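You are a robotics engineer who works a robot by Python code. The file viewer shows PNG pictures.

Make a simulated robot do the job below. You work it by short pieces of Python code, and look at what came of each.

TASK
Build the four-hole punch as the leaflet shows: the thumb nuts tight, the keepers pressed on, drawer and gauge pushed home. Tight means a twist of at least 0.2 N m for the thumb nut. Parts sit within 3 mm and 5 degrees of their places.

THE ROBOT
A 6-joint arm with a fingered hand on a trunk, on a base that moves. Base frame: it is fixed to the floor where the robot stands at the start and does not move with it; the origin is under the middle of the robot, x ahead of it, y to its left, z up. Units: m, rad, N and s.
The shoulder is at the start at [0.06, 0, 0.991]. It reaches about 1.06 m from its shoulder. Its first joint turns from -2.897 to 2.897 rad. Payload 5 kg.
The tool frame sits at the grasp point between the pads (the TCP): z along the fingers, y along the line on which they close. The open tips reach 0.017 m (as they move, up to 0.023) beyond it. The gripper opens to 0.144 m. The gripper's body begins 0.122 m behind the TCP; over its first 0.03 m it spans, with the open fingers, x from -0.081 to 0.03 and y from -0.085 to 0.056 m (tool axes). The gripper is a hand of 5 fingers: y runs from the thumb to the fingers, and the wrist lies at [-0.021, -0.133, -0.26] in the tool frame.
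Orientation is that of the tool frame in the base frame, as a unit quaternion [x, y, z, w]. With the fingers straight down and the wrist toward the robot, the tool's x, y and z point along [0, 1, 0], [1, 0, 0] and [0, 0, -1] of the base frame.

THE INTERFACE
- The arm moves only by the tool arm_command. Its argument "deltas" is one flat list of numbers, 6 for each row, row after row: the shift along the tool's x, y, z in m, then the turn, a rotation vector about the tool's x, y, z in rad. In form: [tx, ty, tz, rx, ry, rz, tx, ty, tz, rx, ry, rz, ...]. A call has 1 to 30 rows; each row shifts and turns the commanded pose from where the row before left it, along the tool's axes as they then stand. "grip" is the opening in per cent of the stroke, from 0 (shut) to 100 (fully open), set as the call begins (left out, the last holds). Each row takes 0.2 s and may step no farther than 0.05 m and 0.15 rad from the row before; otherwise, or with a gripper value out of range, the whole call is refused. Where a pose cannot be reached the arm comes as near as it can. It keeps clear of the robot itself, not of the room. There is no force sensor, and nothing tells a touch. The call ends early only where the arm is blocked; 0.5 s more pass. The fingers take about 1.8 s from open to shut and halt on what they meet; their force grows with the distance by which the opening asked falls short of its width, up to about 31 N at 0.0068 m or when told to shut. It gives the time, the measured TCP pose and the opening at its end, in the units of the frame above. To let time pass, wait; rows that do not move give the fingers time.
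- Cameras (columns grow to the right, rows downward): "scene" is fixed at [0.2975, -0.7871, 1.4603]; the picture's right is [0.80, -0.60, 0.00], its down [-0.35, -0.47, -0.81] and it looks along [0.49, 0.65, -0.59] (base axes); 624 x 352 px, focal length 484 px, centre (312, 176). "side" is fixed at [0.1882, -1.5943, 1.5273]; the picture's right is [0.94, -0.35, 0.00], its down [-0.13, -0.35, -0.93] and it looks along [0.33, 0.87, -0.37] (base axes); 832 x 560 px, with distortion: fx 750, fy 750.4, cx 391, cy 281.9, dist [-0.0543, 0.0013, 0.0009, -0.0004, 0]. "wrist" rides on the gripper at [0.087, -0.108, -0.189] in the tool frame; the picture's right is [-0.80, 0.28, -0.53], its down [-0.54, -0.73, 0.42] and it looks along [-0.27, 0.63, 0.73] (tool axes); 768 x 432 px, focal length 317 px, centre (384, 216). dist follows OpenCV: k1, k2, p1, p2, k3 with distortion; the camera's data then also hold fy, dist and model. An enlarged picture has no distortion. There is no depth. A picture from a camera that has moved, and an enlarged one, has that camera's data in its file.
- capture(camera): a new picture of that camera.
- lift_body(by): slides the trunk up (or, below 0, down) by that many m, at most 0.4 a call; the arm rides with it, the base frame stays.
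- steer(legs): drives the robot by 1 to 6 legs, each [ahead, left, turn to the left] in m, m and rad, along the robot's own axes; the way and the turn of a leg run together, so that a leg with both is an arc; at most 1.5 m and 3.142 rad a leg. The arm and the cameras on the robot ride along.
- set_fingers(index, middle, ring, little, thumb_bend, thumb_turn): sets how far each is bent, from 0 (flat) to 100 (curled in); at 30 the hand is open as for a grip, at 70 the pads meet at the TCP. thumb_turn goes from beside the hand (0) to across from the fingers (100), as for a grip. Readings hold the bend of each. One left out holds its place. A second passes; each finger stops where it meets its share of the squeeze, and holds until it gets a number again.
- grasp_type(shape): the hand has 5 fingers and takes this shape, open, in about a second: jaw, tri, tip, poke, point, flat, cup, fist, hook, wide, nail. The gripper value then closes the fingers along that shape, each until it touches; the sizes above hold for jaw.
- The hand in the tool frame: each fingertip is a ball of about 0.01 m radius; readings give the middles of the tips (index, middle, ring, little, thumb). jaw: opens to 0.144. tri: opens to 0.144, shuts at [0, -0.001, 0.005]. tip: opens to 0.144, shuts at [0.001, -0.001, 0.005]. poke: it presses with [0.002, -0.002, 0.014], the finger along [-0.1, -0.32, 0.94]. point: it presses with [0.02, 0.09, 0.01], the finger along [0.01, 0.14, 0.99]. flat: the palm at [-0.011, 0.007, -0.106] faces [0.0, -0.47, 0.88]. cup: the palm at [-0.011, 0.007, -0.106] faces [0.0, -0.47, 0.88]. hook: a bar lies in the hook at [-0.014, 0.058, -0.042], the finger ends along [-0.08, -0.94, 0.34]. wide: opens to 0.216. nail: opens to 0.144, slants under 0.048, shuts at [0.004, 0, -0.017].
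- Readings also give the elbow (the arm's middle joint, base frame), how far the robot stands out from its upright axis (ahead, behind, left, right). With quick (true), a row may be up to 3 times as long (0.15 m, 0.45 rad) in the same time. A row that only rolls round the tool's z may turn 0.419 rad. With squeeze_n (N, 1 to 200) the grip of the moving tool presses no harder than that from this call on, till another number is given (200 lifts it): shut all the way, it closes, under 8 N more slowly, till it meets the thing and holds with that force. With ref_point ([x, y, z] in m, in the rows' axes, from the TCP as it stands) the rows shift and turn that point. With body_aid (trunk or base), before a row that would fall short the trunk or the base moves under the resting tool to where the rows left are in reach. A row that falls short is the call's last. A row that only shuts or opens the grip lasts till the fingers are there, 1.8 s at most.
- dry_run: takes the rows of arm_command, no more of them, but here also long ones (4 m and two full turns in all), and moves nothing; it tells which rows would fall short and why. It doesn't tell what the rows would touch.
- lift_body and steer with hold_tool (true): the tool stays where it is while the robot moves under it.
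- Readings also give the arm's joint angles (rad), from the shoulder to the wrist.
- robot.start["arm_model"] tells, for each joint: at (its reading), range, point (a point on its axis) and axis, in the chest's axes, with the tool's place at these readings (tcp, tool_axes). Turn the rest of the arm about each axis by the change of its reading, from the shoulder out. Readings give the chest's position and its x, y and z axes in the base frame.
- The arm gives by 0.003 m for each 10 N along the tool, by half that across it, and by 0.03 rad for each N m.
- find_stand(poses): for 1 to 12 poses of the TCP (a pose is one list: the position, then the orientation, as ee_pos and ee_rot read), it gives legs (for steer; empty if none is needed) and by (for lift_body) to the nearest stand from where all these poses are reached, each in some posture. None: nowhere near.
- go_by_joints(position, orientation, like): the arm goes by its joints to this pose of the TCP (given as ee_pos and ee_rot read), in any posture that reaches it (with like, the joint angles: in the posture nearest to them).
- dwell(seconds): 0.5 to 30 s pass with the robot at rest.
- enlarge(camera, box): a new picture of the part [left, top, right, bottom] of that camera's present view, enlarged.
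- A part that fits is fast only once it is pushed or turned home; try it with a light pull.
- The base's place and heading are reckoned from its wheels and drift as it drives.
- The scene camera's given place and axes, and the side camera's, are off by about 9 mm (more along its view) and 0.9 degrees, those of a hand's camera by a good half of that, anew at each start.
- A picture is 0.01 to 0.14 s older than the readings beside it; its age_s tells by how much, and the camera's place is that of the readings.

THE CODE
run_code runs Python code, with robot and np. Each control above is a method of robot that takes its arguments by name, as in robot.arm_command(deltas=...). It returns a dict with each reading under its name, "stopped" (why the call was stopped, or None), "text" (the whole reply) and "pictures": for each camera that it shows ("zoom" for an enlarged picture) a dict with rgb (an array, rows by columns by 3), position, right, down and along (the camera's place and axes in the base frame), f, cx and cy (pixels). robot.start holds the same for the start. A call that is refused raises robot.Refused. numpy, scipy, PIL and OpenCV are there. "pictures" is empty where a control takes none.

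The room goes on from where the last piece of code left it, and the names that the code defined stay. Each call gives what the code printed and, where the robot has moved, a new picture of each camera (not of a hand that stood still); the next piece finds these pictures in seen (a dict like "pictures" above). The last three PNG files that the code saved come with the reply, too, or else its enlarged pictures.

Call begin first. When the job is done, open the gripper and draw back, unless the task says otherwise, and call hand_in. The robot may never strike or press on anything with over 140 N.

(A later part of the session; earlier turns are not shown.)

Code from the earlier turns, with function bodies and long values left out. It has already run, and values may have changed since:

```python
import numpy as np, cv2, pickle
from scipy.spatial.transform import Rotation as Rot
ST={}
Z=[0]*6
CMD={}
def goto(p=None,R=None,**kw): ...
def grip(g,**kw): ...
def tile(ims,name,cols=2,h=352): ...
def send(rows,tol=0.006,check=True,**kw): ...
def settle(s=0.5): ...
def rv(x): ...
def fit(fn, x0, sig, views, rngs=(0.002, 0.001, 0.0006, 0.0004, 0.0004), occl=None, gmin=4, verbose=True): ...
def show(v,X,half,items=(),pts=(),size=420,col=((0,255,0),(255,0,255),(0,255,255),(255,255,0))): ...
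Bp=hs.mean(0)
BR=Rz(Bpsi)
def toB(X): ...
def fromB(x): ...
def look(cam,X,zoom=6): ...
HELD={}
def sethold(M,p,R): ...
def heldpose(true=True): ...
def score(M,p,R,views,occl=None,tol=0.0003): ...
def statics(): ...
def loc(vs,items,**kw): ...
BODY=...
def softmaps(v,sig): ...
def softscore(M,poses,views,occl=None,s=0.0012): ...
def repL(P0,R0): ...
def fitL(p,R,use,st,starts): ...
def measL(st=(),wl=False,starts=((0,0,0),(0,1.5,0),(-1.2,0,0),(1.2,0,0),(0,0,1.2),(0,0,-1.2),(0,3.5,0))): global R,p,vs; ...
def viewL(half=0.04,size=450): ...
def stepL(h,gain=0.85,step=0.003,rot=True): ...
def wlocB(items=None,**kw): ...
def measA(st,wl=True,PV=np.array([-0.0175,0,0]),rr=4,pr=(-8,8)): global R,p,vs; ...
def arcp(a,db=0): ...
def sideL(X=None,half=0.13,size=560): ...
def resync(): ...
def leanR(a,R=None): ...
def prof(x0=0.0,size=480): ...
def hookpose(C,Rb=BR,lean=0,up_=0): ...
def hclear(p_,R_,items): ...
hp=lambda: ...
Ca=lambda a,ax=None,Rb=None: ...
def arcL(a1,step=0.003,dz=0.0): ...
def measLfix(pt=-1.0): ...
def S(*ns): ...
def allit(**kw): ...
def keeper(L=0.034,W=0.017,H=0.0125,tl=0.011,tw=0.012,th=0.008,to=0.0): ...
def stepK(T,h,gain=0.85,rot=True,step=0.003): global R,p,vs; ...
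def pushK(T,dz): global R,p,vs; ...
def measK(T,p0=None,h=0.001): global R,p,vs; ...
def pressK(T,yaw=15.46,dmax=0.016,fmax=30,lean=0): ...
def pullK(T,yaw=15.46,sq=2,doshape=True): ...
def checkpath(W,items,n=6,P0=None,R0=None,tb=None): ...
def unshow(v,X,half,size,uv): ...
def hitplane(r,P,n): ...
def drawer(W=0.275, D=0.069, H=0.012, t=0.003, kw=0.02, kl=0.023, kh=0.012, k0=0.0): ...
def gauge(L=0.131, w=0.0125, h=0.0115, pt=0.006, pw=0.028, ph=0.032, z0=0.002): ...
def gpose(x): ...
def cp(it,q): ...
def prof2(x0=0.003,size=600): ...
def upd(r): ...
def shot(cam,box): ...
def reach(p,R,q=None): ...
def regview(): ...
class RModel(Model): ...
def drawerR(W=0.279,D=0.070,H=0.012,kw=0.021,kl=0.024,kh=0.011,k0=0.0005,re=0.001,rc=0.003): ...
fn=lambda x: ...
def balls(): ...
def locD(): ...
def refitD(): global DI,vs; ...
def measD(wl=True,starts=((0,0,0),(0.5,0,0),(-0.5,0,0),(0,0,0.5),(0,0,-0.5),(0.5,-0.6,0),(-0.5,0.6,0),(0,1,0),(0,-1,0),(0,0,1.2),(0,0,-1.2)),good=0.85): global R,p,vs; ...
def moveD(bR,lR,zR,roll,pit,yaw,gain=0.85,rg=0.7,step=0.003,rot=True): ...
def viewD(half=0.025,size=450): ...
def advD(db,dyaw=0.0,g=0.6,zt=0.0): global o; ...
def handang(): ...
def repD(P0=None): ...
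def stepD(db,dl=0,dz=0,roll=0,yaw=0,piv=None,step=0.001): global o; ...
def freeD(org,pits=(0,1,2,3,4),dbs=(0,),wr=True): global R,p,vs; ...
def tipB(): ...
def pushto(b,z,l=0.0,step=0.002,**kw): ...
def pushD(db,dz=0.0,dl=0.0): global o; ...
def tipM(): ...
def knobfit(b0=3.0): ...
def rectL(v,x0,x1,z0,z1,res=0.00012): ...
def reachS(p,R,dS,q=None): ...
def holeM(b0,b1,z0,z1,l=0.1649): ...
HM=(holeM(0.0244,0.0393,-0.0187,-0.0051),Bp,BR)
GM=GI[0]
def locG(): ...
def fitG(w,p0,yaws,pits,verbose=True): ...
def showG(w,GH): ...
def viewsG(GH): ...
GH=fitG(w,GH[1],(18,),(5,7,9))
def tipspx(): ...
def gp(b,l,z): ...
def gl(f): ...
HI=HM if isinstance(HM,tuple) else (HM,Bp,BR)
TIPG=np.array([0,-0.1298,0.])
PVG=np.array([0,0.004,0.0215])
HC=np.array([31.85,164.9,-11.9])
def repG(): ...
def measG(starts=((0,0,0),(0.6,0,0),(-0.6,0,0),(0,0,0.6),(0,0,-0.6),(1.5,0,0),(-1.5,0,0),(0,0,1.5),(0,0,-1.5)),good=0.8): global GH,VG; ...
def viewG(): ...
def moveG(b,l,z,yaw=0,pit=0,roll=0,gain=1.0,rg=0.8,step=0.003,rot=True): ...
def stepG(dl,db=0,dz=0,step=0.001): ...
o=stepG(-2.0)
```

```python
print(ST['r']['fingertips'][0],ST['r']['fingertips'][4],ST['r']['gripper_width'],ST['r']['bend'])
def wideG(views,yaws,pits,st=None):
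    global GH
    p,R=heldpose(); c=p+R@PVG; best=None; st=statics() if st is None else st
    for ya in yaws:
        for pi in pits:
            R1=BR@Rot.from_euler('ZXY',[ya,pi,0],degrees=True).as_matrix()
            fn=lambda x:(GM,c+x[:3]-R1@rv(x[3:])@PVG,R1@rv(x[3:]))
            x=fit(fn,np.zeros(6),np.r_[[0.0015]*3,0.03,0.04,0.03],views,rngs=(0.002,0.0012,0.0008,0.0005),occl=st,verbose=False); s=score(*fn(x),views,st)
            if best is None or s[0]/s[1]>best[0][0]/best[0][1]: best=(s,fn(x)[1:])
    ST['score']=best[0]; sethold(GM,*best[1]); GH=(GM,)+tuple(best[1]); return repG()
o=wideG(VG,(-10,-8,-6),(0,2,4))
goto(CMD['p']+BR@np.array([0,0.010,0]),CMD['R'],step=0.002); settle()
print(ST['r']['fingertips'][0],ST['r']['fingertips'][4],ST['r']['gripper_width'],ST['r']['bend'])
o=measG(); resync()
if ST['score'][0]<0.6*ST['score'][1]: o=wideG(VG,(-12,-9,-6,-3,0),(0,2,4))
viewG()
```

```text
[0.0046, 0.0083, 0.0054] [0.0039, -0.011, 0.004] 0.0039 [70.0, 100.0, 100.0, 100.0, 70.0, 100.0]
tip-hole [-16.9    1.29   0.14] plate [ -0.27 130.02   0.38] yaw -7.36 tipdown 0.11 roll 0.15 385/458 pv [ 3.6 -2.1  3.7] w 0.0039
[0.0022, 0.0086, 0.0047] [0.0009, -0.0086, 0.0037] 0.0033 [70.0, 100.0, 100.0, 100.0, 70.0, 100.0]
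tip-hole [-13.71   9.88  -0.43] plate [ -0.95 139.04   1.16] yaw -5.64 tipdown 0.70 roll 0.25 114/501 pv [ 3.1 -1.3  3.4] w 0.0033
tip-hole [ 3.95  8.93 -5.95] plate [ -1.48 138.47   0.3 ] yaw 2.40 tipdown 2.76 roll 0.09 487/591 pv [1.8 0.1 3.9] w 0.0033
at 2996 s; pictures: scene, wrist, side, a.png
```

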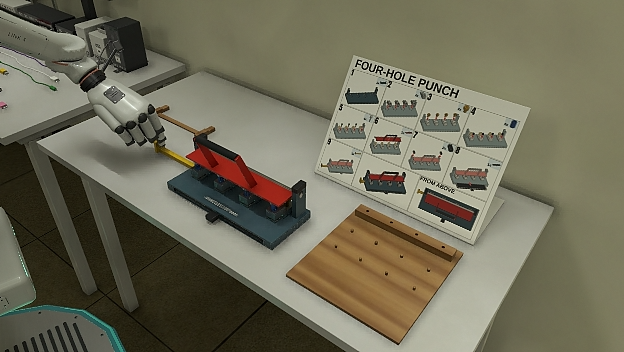

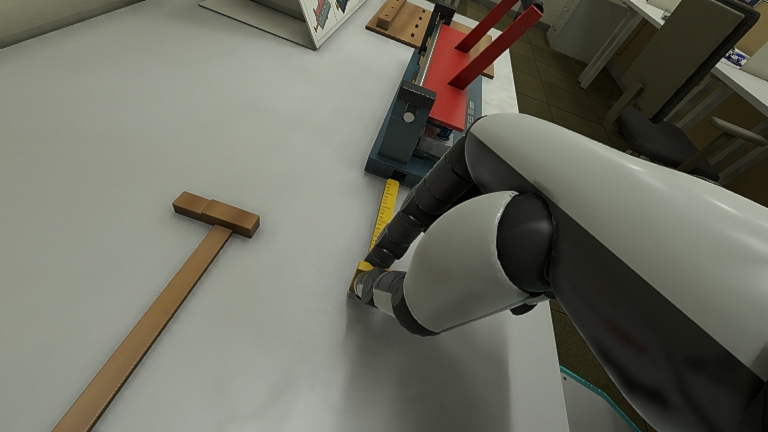

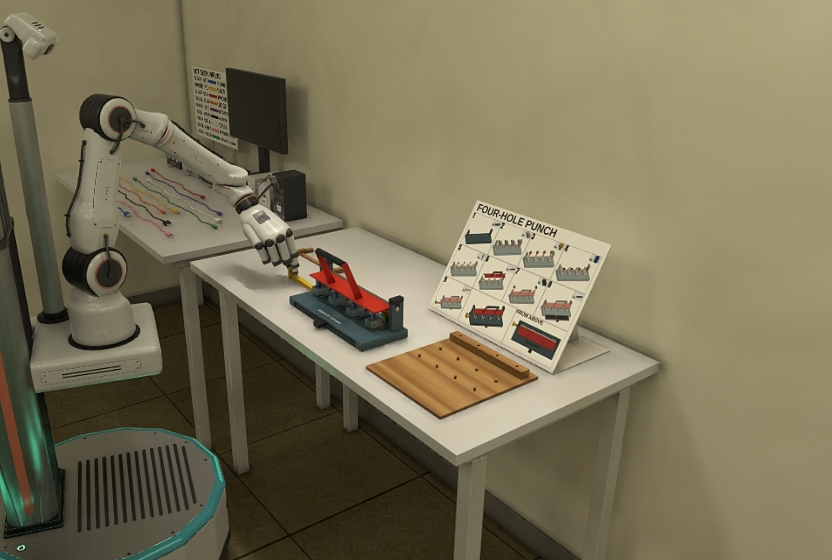

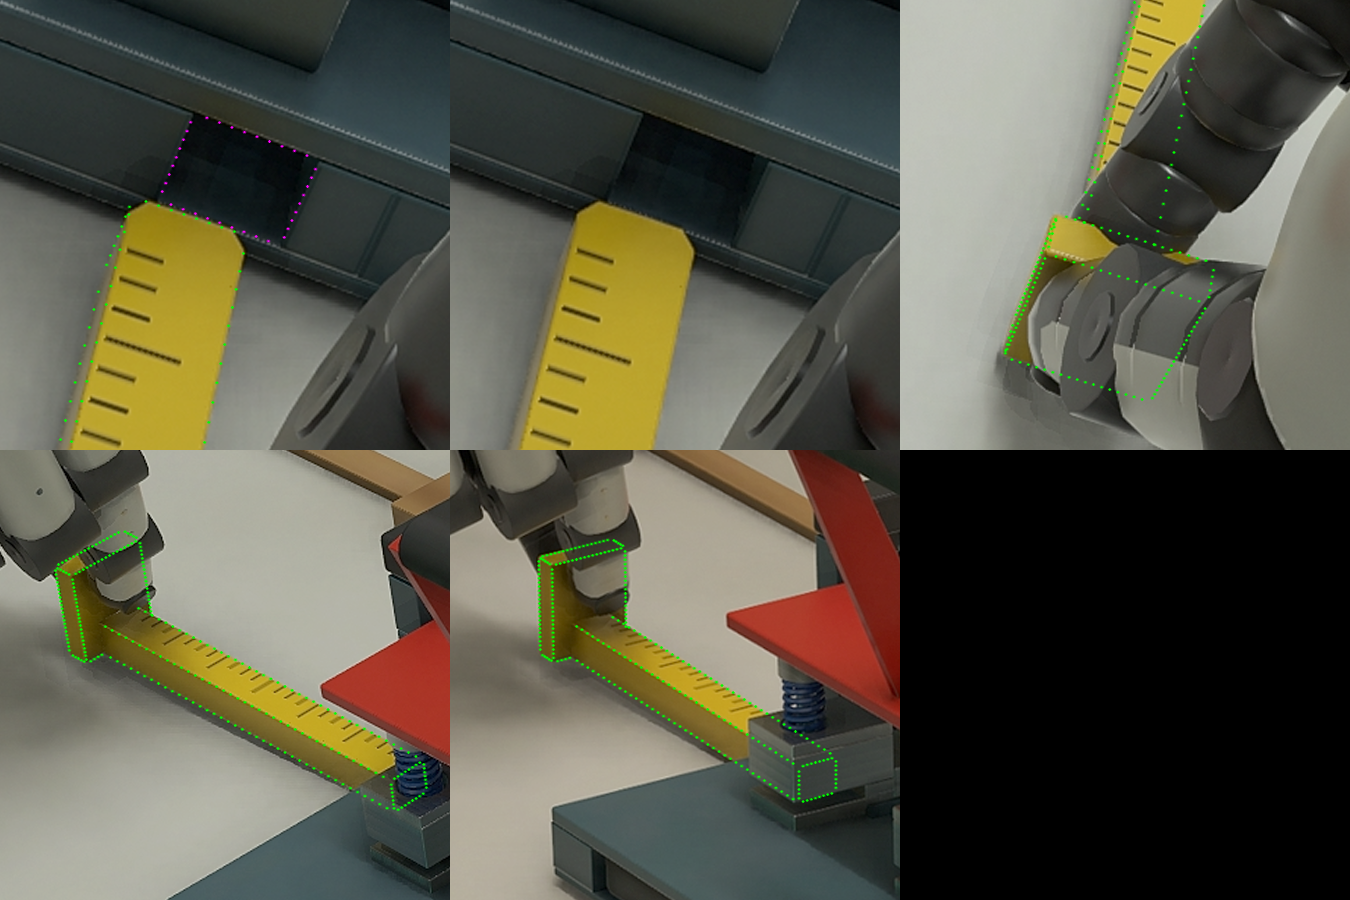

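```python
def fr(): print(ST['r']['t'],ST['r']['fingertips'][0],ST['r']['fingertips'][4],ST['r']['gripper_width'],ST['r']['bend'])
grip(0,squeeze_n=10); fr()
for i in range(3): settle(1.0); fr()
def measG2():
    o=measG()
    if ST['score'][0]<0.62*ST['score'][1]:
        a=o[2]; o=wideG(VG,(-9,-6,-3,0,3,6,9),(-2,0.5,3))
    resync(); return o
o=measG2(); viewG()
```

```text
2996.6 [0.0022, 0.0091, 0.0046] [0.0044, -0.01, 0.0043] 0.0034 [70.0, 100.0, 100.0, 100.0, 70.0, 100.0]
2997.6 [0.0022, 0.0091, 0.0046] [0.0044, -0.01, 0.0043] 0.0034 [70.0, 100.0, 100.0, 100.0, 69.0, 100.0]
2998.6 [0.0022, 0.0091, 0.0046] [0.0044, -0.0121, 0.0028] 0.0052 [70.0, 100.0, 100.0, 100.0, 69.0, 100.0]
2999.6 [0.0022, 0.0091, 0.0046] [0.0029, -0.0106, 0.0041] 0.0044 [70.0, 100.0, 100.0, 100.0, 69.0, 100.0]
tip-hole [ 2.89 12.02 -7.99] plate [ -1.09 141.49   0.34] yaw 1.76 tipdown 3.68 roll -0.09 134/582 pv [ 2.2 -2.5  3.7] w 0.0044
tip-hole [-25.02  12.84  -5.85] plate [ -2.06 140.47  -0.31] yaw -10.20 tipdown 2.44 roll 0.82 356/436 pv [ 2.  -1.9  4.5] w 0.0044
at 3000 s; pictures: scene, wrist, side, a.png
```

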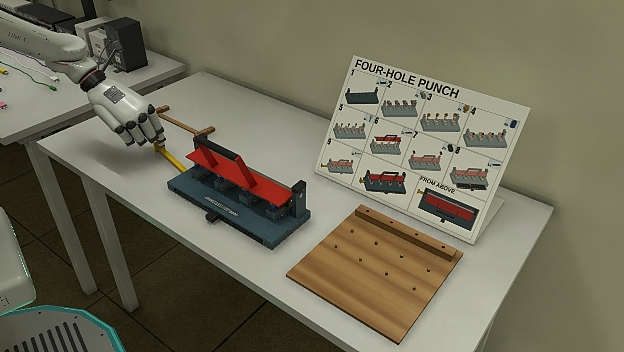

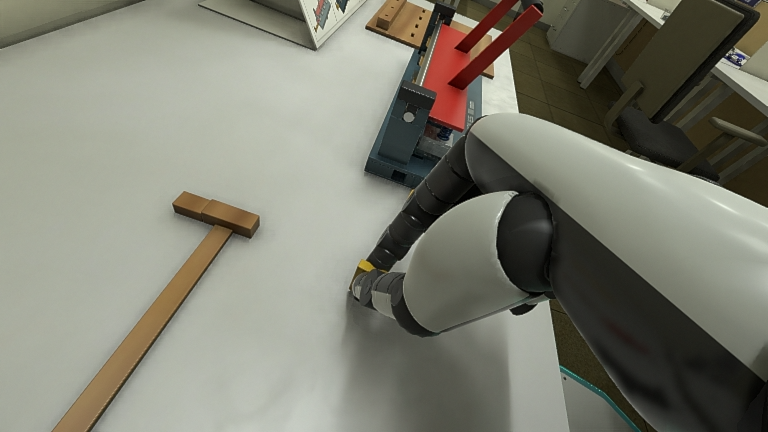

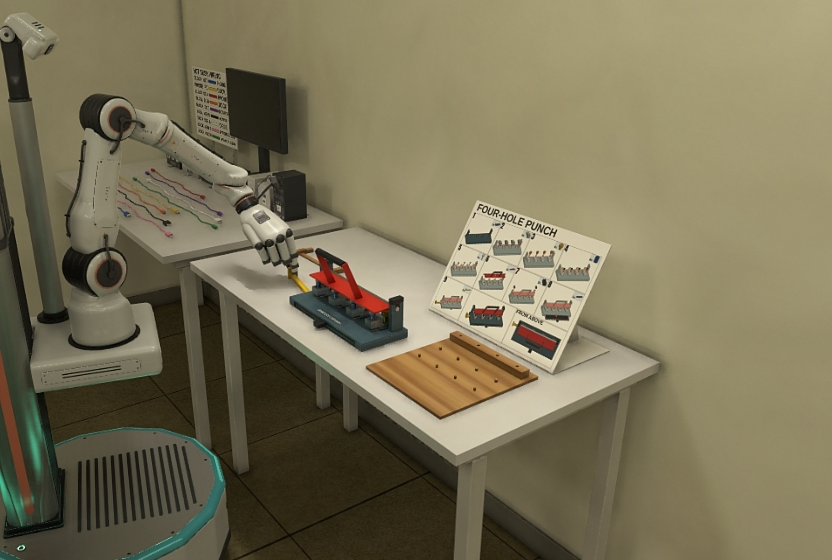

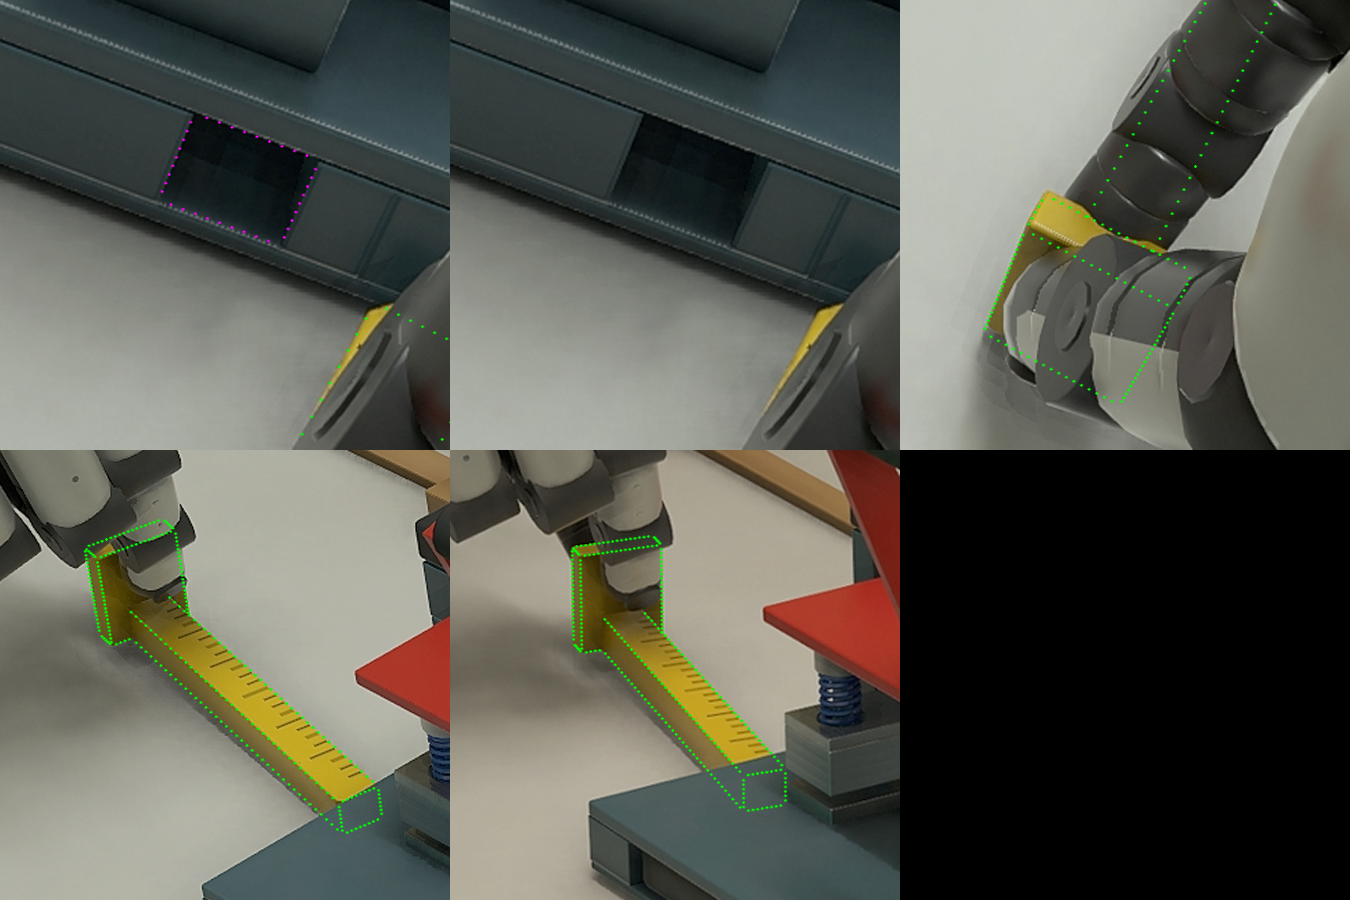

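```python
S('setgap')
grip(4.4/1.44,squeeze_n=200); fr()
for i in range(6): settle(1.5); fr()
o=measG2(); viewG()
```

```text
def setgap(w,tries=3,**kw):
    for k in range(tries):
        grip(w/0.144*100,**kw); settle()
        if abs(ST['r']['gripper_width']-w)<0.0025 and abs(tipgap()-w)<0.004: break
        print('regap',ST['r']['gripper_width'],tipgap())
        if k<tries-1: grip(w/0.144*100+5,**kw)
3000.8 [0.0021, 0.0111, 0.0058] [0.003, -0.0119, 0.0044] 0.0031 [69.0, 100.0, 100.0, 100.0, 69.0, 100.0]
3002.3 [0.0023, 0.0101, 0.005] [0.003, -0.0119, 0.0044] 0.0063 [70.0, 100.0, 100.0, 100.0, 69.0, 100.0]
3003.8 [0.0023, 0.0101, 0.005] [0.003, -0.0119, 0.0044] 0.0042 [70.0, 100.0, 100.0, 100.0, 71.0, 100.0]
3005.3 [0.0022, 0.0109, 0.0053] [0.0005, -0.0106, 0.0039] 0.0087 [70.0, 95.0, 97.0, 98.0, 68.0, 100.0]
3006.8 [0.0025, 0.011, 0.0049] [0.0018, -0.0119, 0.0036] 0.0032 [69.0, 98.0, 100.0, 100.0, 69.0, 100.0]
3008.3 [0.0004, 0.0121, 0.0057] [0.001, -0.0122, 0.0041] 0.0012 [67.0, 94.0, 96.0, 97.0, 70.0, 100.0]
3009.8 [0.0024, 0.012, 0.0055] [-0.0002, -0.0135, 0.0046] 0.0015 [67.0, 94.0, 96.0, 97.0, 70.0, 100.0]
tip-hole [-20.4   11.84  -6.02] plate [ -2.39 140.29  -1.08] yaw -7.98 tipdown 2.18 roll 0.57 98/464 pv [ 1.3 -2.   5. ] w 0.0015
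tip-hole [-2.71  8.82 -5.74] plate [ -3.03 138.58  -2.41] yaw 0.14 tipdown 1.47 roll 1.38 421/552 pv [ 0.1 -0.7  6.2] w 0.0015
at 3010 s; pictures: scene, wrist, side, a.png
```

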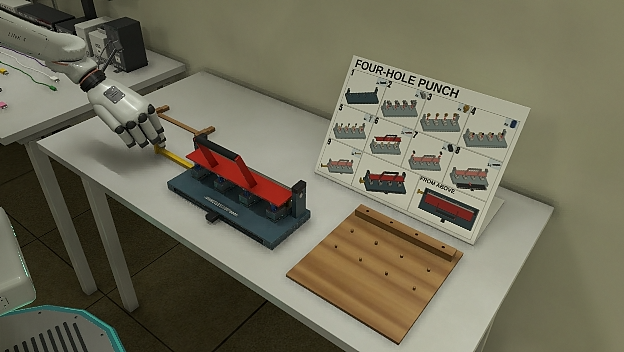

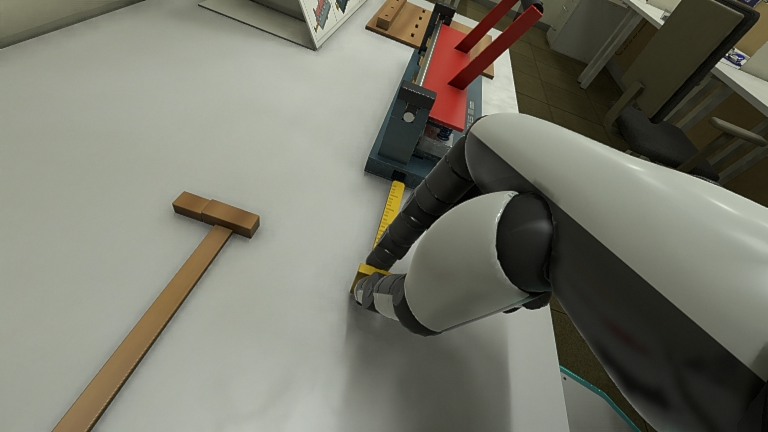

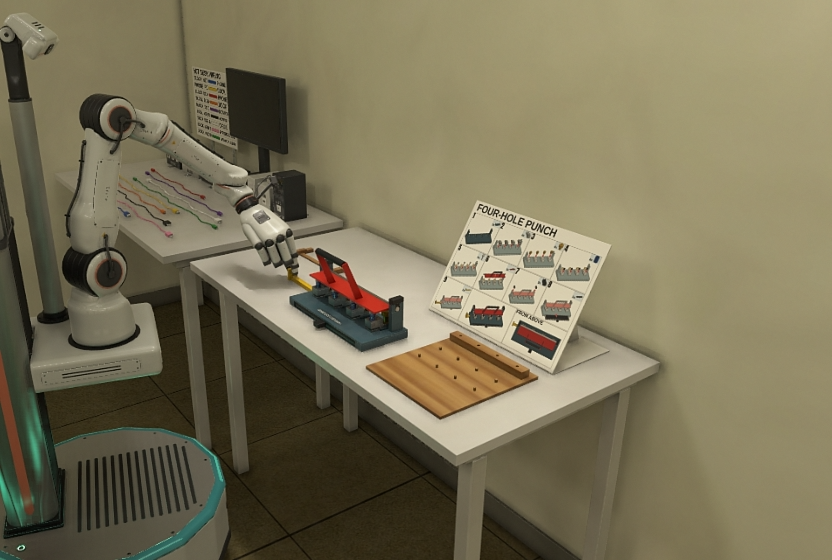

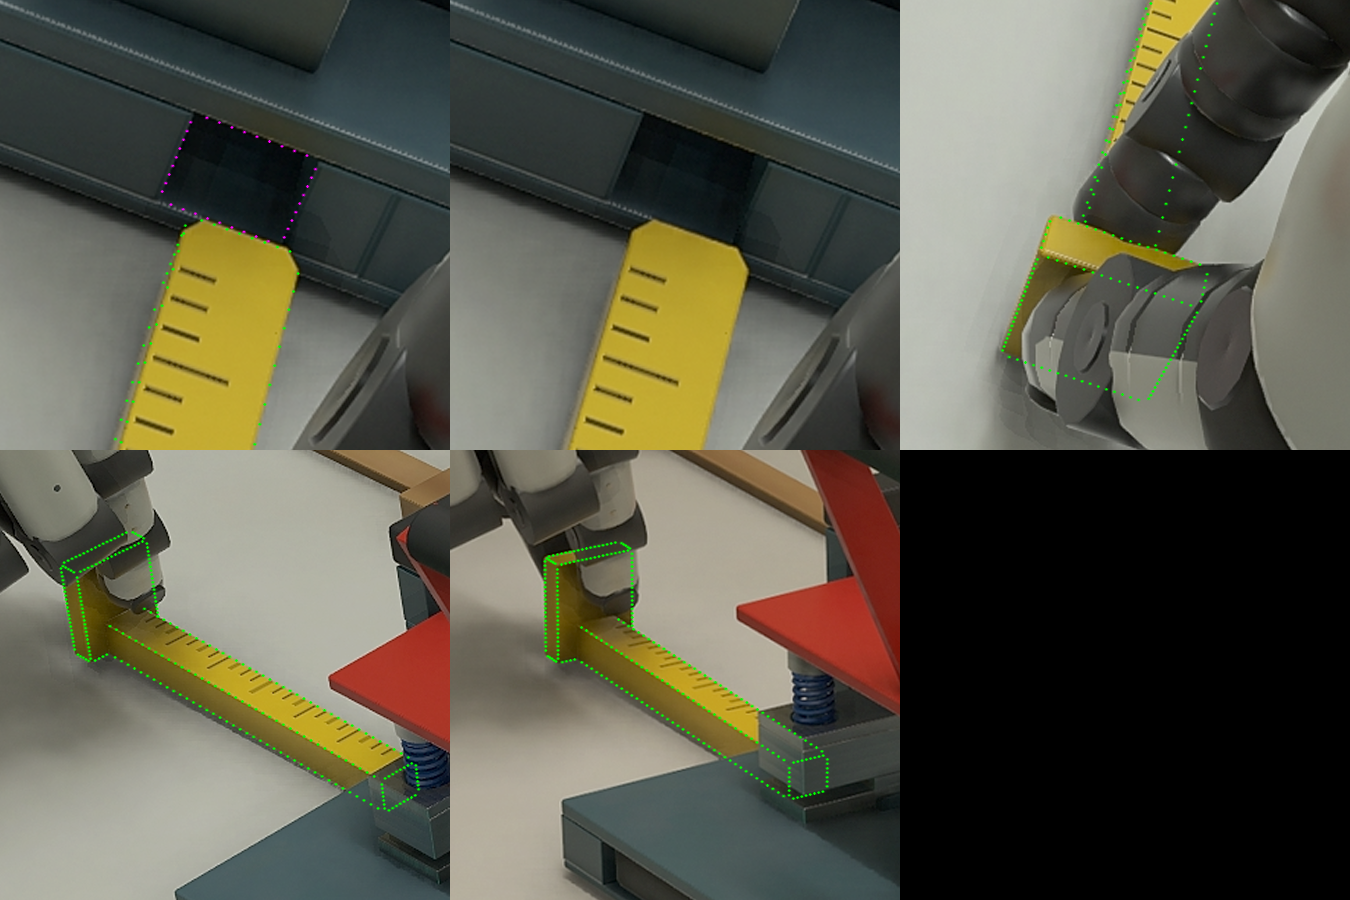

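```python
goto(CMD['p']+BR@np.array([0,0.002,-0.0035]),CMD['R'],step=0.001); 
grip(18/1.44,squeeze_n=200); settle(1.0); fr()
o=measG2(); viewG()
print('TCP in gauge frame',((ST['tp']-GH[1])@GH[2]*1000).round(1))
tw=np.array(ST['r']['fingertips']); print([( (ST['tp']+ST['tR']@tw[i]-GH[1])@GH[2]*1000).round(1) for i in (0,4)])
```

```text
3013.7 [0.0009, 0.0186, 0.0061] [0.0006, -0.0198, 0.0041] 0.0147 [64.0, 93.0, 95.0, 96.0, 66.0, 100.0]
tip-hole [-1.33  9.67 -6.03] plate [ -2.94 139.46  -6.21] yaw 0.71 tipdown -0.08 roll -0.02 456/580 pv [-0.2 -0.7  6.3] w 0.0147
TCP in gauge frame [-1.8  3.9 27.6]
[array([ -0.2, -15.2,  23.5]), array([ 1.3, 23.2, 22.4])]
at 3014 s; pictures: scene, wrist, side, a.png
```

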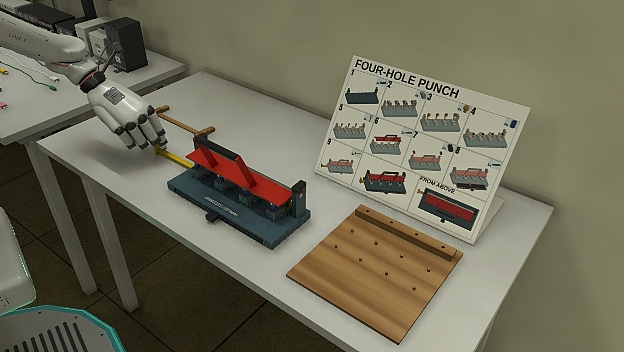

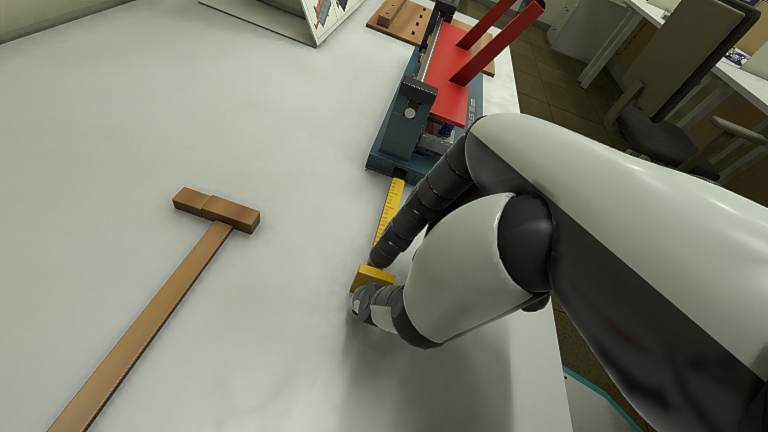

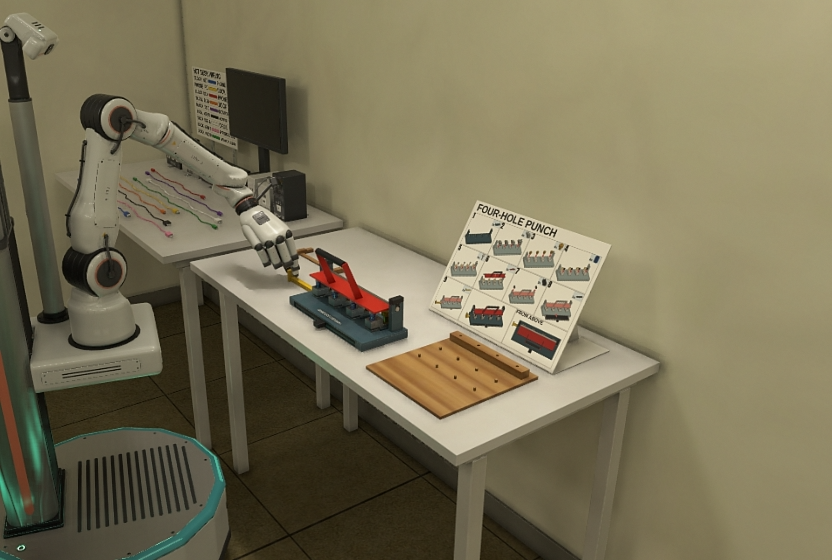

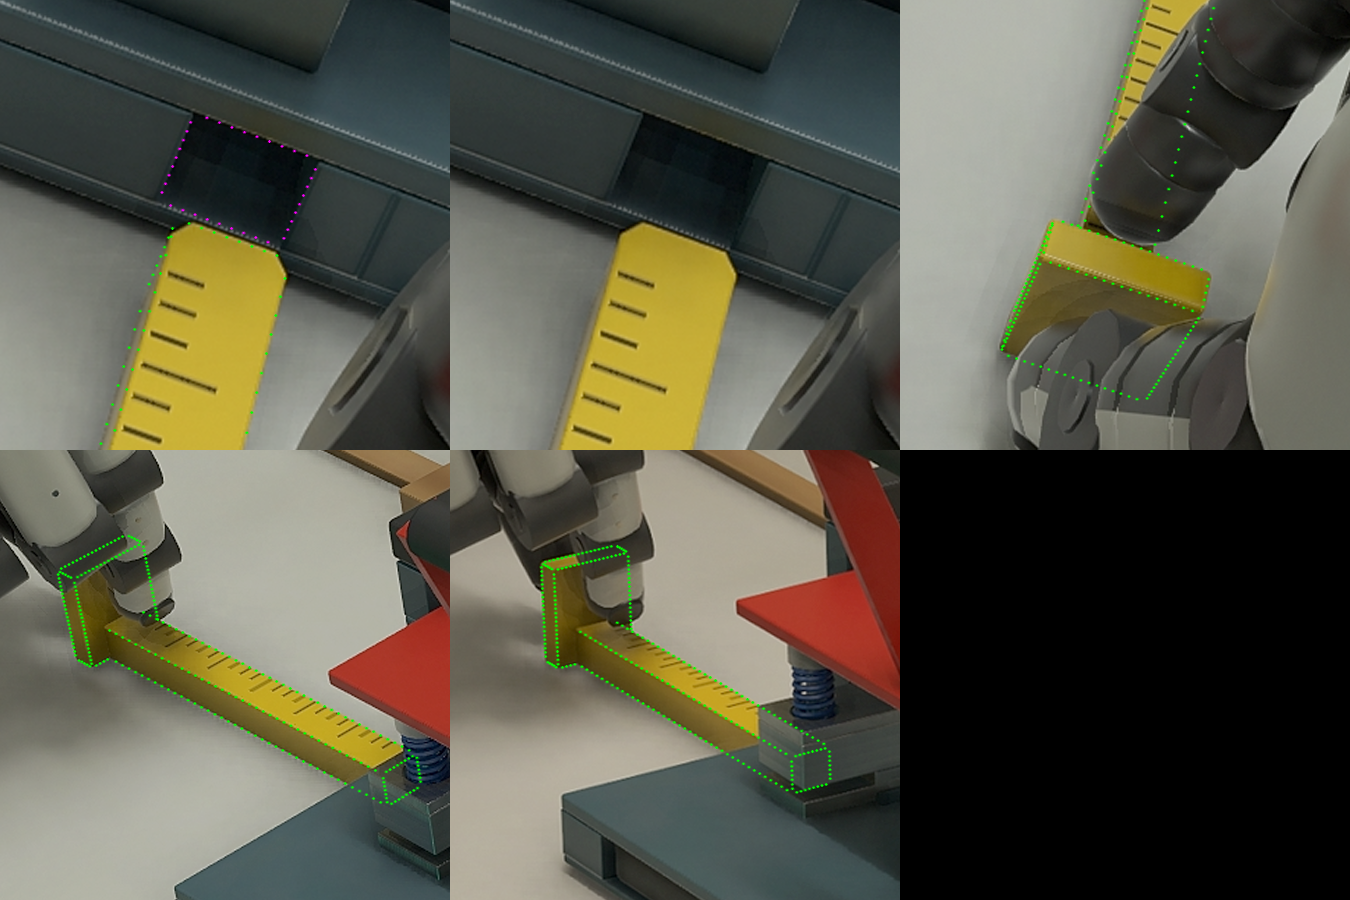

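```python
GI=GH
goto(CMD['p']+BR@np.array([-0.0005,0,-0.002]),CMD['R'],step=0.001); settle()
def sf(**k):
    upd(robot.set_fingers(**k)); fr()
sf(index=64,thumb_bend=65); settle(); fr()
print(ST['r']['fingertips'],ST['r']['shape'])
```

```text
3016.5 [0.0082, 0.021, 0.0056] [0.0006, -0.0198, 0.0041] 0.0273 [63.0, 93.0, 95.0, 96.0, 66.0, 100.0]
3017.0 [0.0082, 0.021, 0.0056] [0.0006, -0.0198, 0.0041] 0.0272 [63.0, 93.0, 95.0, 96.0, 66.0, 100.0]
[[0.0082, 0.021, 0.0056], [-0.0117, -0.0048, -0.067], [-0.0357, -0.0099, -0.0785], [-0.0507, -0.0121, -0.0875], [0.0006, -0.0198, 0.0041]] fingers
at 3017 s; pictures: scene, wrist, side
```

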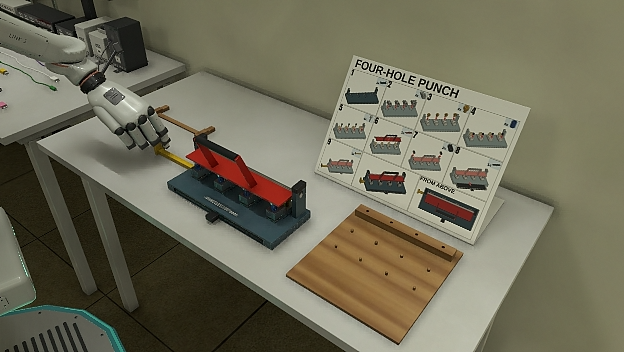

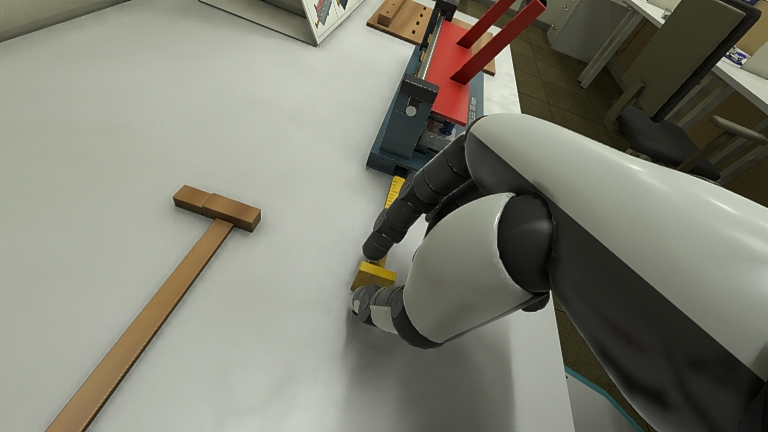

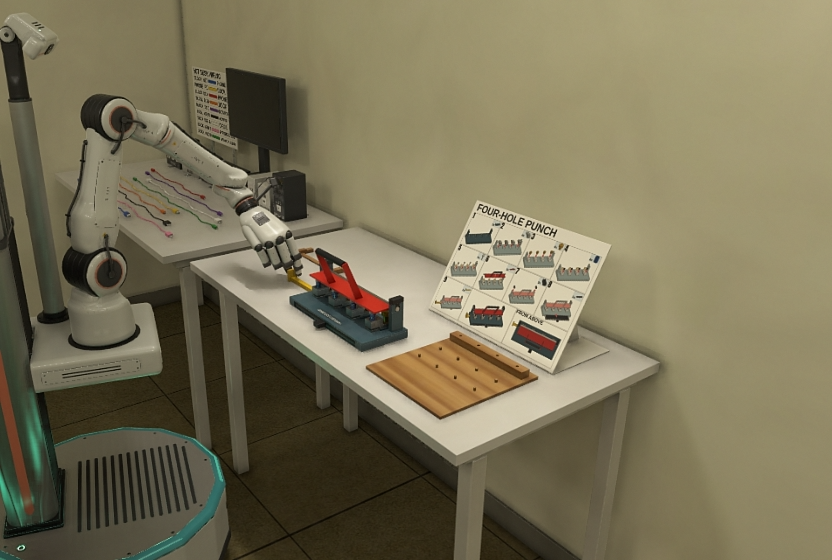

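```python
sf(thumb_turn=96); settle(); fr()
```

```text
3017.9 [0.0082, 0.021, 0.0056] [0.0071, -0.0209, 0.0052] 0.0274 [63.0, 93.0, 95.0, 96.0, 65.0, 99.0]
3018.4 [0.0082, 0.021, 0.0056] [0.0071, -0.0209, 0.0052] 0.0274 [63.0, 93.0, 95.0, 96.0, 65.0, 99.0]
at 3018 s; pictures: scene, wrist, side
```

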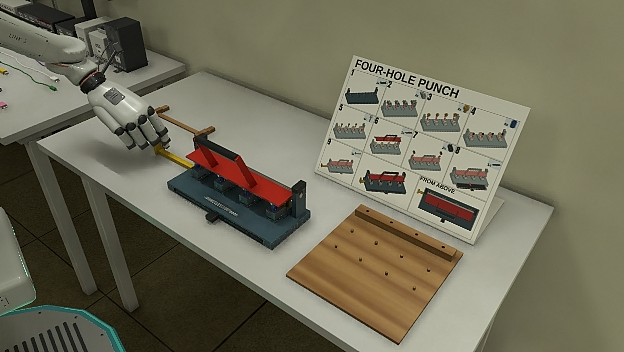

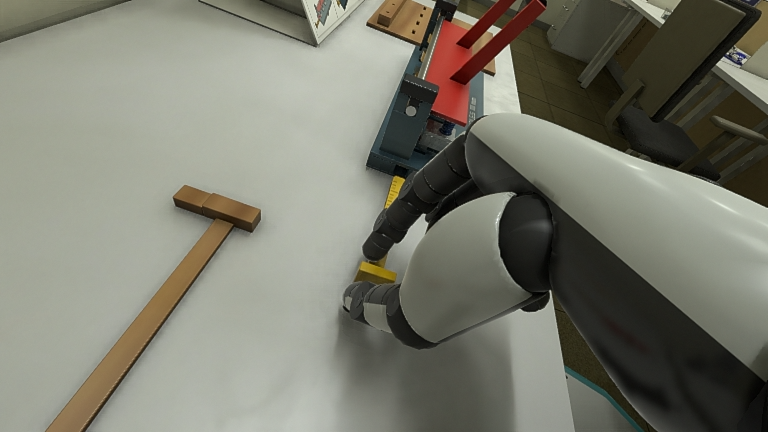

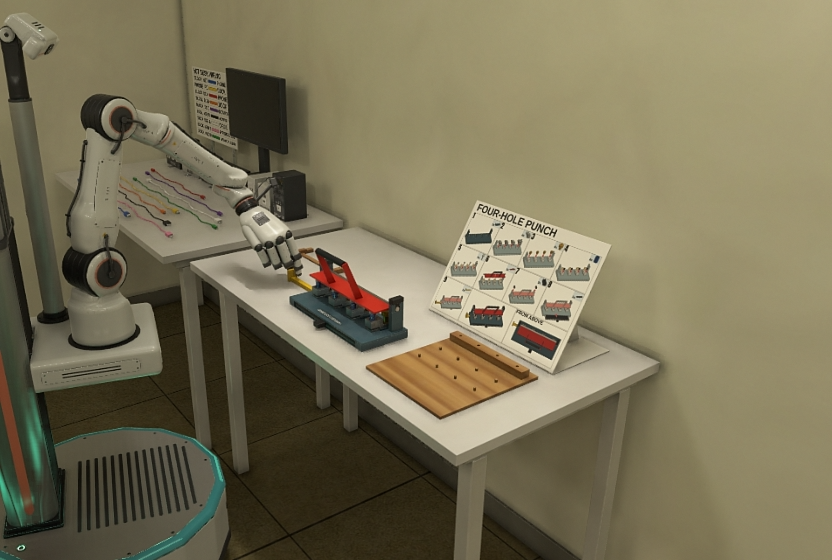

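```python
def locGI():
    settle(); st=statics()+[HI,GI]
    w=[look('wrist',fromB(HC/1000),5),look('wrist',cp(GI,(0,-0.03,0.01)),3),look('wrist',fromB((0.02,0.08,0.05)),2)]
    loc(w,st,verbose=False); resync()
    tw=np.array(ST['r']['fingertips']); bb=[((ST['tp']+ST['tR']@tw[i]-GI[1])@GI[2]*1000) for i in (0,4)]
    print('balls',bb[0].round(1),bb[1].round(1)); return (bb[0]+bb[1])/2
m_=locGI()
goto(CMD['p']+GI[2]@(np.array([0,3.95,21])-m_)/1000,CMD['R'],step=0.002); m_=locGI()
if np.abs(np.array([0,3.95,21])-m_).max()>0.6:
    goto(CMD['p']+GI[2]@(np.array([0,3.95,21])-m_)/1000,CMD['R'],step=0.002); m_=locGI()
send([Z],squeeze_n=200)
sf(index=66.5,thumb_bend=66.5); settle(); fr()
```

```text
balls [  6.7 -17.   24.5] [ 8.1 24.8 21.5]
balls [ -1.1 -17.8  22.8] [ 0.4 24.  19.7]
balls [ -1.  -16.5  22. ] [ 0.5 25.3 18.9]
3022.8 [0.0073, 0.0177, 0.0049] [0.0065, -0.0198, 0.006] 0.0219 [66.0, 93.0, 95.0, 96.0, 66.0, 99.0]
3023.3 [0.0073, 0.0177, 0.0049] [0.0065, -0.0198, 0.006] 0.0219 [66.0, 93.0, 95.0, 96.0, 66.0, 99.0]
at 3023 s; pictures: scene, wrist, side, 8208_zoom.png, 8209_zoom.png, 8210_zoom.png
```

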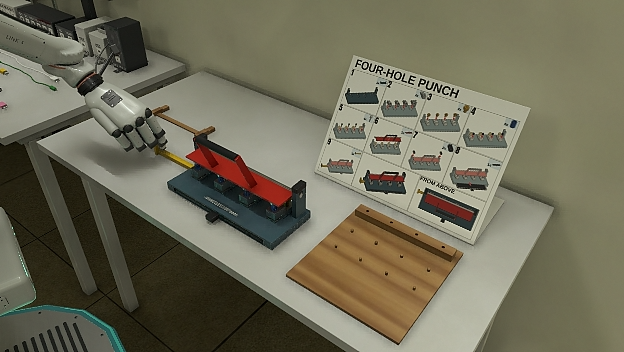

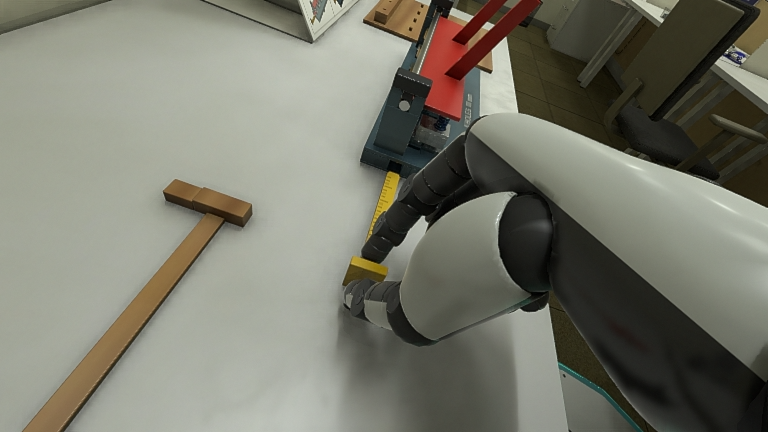

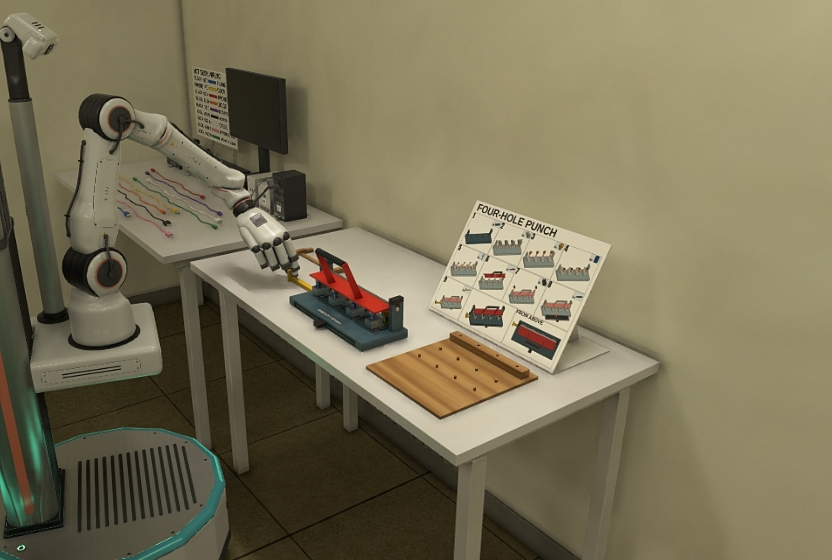

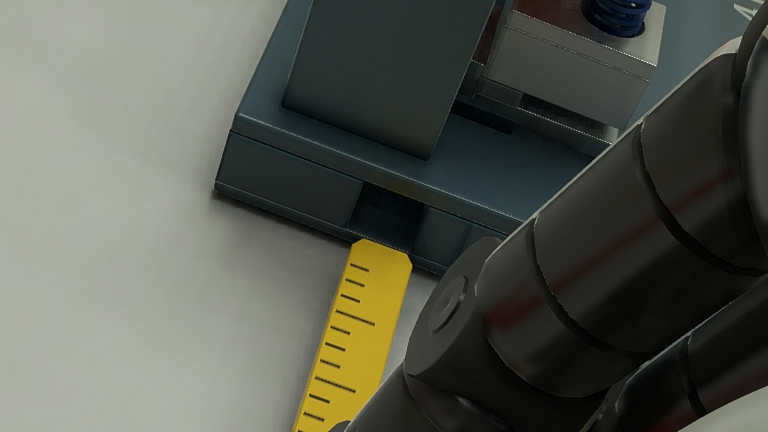

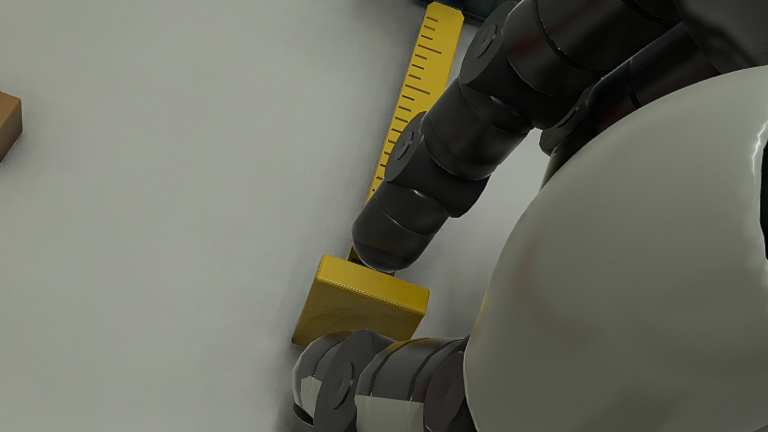

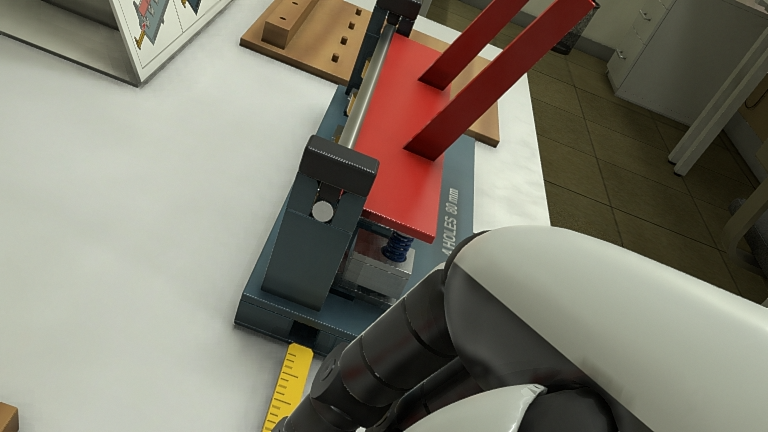

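```python
sf(index=68.3,thumb_bend=68.6); settle(); fr()
sf(index=69.5,thumb_bend=69.8); 
for i in range(3): settle(1.0); fr()
sethold(*GI); o=measG2(); viewG()
```

```text
3024.2 [0.0077, 0.0142, 0.0059] [0.0069, -0.0158, 0.0051] 0.0148 [68.0, 93.0, 95.0, 96.0, 68.0, 99.0]
3024.7 [0.0077, 0.0142, 0.0059] [0.0069, -0.0158, 0.0051] 0.0148 [68.0, 93.0, 95.0, 96.0, 68.0, 99.0]
3026.0 [0.0094, 0.0109, 0.0063] [0.0072, -0.0147, 0.0039] 0.0109 [69.0, 93.0, 95.0, 96.0, 68.0, 99.0]
3027.0 [0.0094, 0.0109, 0.0063] [0.0072, -0.0147, 0.0039] 0.0109 [70.0, 93.0, 95.0, 96.0, 68.0, 99.0]
3028.0 [0.0094, 0.0109, 0.0063] [0.0072, -0.0147, 0.0039] 0.0109 [70.0, 93.0, 95.0, 96.0, 68.0, 99.0]
3029.0 [0.0094, 0.0109, 0.0063] [0.0072, -0.0147, 0.0039] 0.0109 [70.0, 93.0, 95.0, 96.0, 68.0, 99.0]
tip-hole [ 3.74 11.74 -6.07] plate [ -3.27 141.35  -5.7 ] yaw 3.10 tipdown 0.16 roll -0.03 445/567 pv [ 7.9 -1.3  3.6] w 0.0109
at 3029 s; pictures: scene, wrist, side, a.png
```

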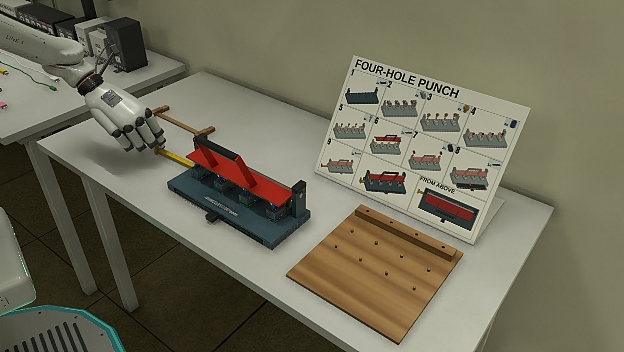

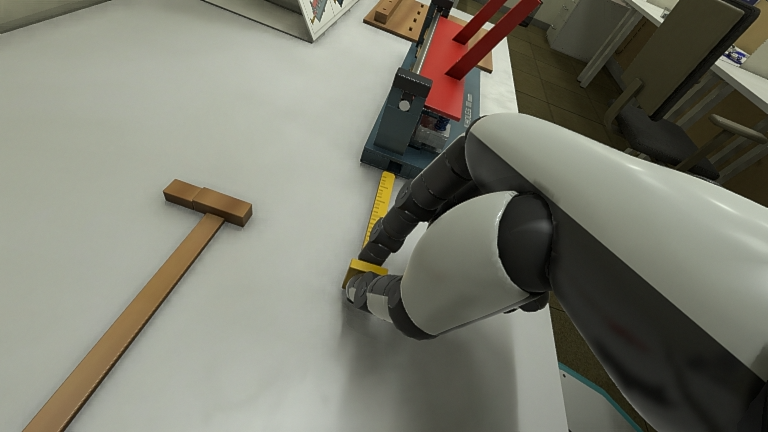

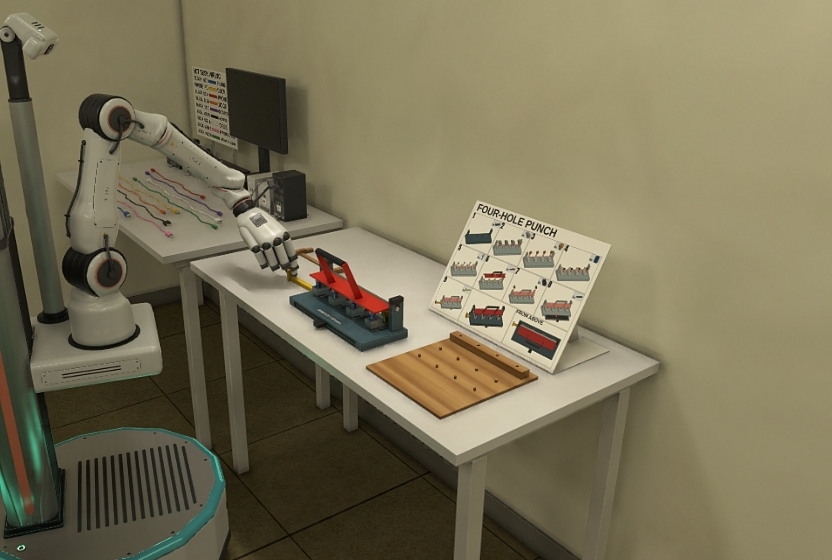

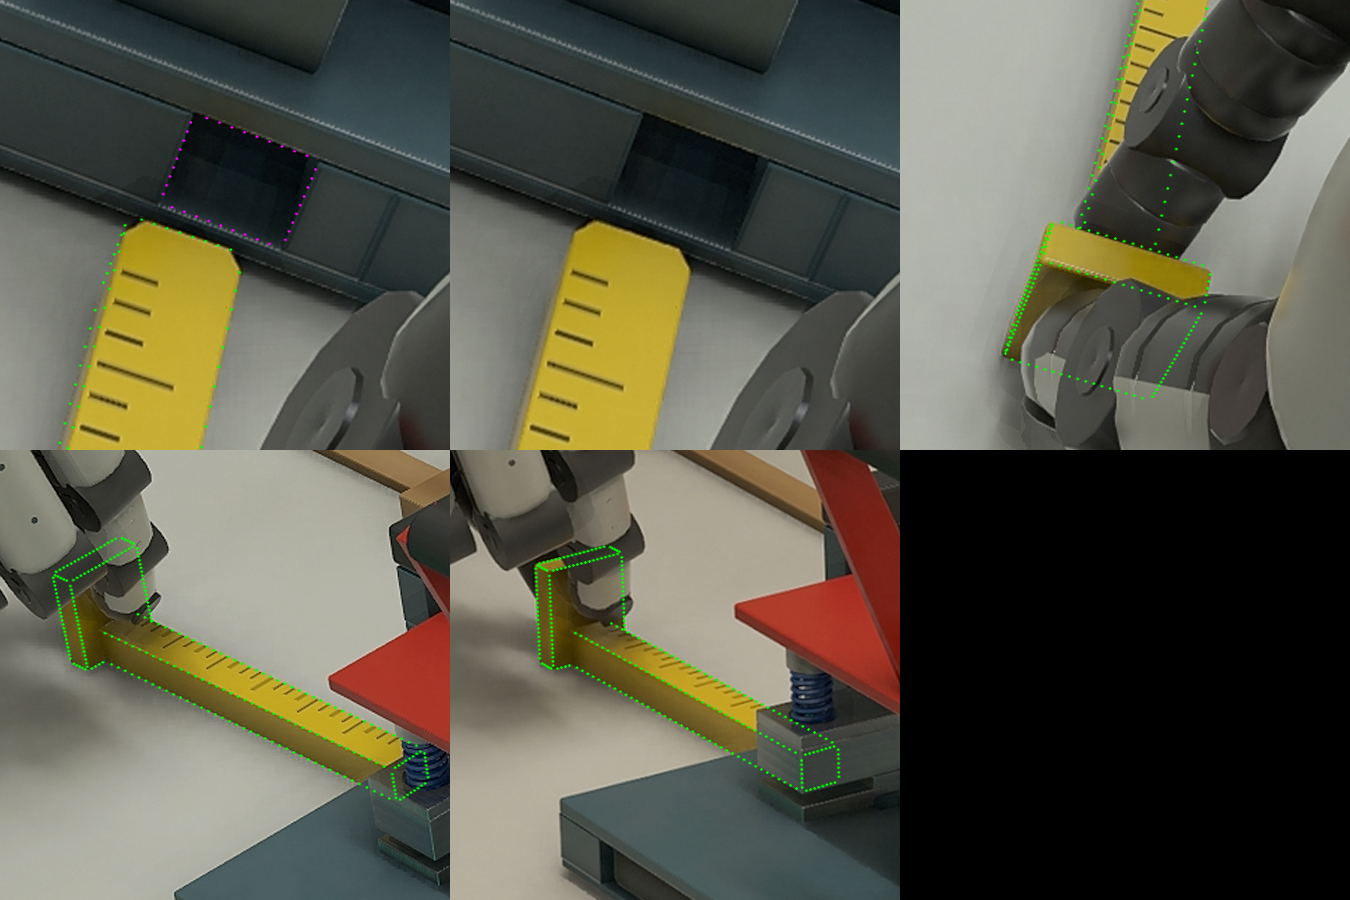

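```python
goto(CMD['p']+BR@np.array([0,0.003,0.012]),CMD['R'],step=0.002); settle(); fr()
o=measG2(); settle(2.0); fr(); o=measG2(); viewG()
```

```text
3032.2 [0.0094, 0.0109, 0.0063] [0.0072, -0.0147, 0.0039] 0.011 [69.0, 93.0, 95.0, 96.0, 68.0, 99.0]
tip-hole [ 2.49 15.36  0.06] plate [ -3.69 144.9    5.4 ] yaw 2.73 tipdown 2.36 roll 2.64 206/499 pv [ 8.3 -1.7  4.3] w 0.011
tip-hole [ 1.9  16.38 -6.06] plate [ -3.25 145.57   5.41] yaw 2.28 tipdown 5.07 roll 0.69 429/556 pv [ 8.1 -1.3  4.1] w 0.011
3034.7 [0.0094, 0.0109, 0.0063] [0.0072, -0.0147, 0.0039] 0.011 [69.0, 93.0, 95.0, 96.0, 68.0, 99.0]
tip-hole [ 1.85 16.38 -6.03] plate [ -3.18 145.58   5.38] yaw 2.23 tipdown 5.04 roll 1.09 431/555 pv [ 8.3 -1.3  4.2] w 0.011
at 3035 s; pictures: scene, wrist, side, a.png
```

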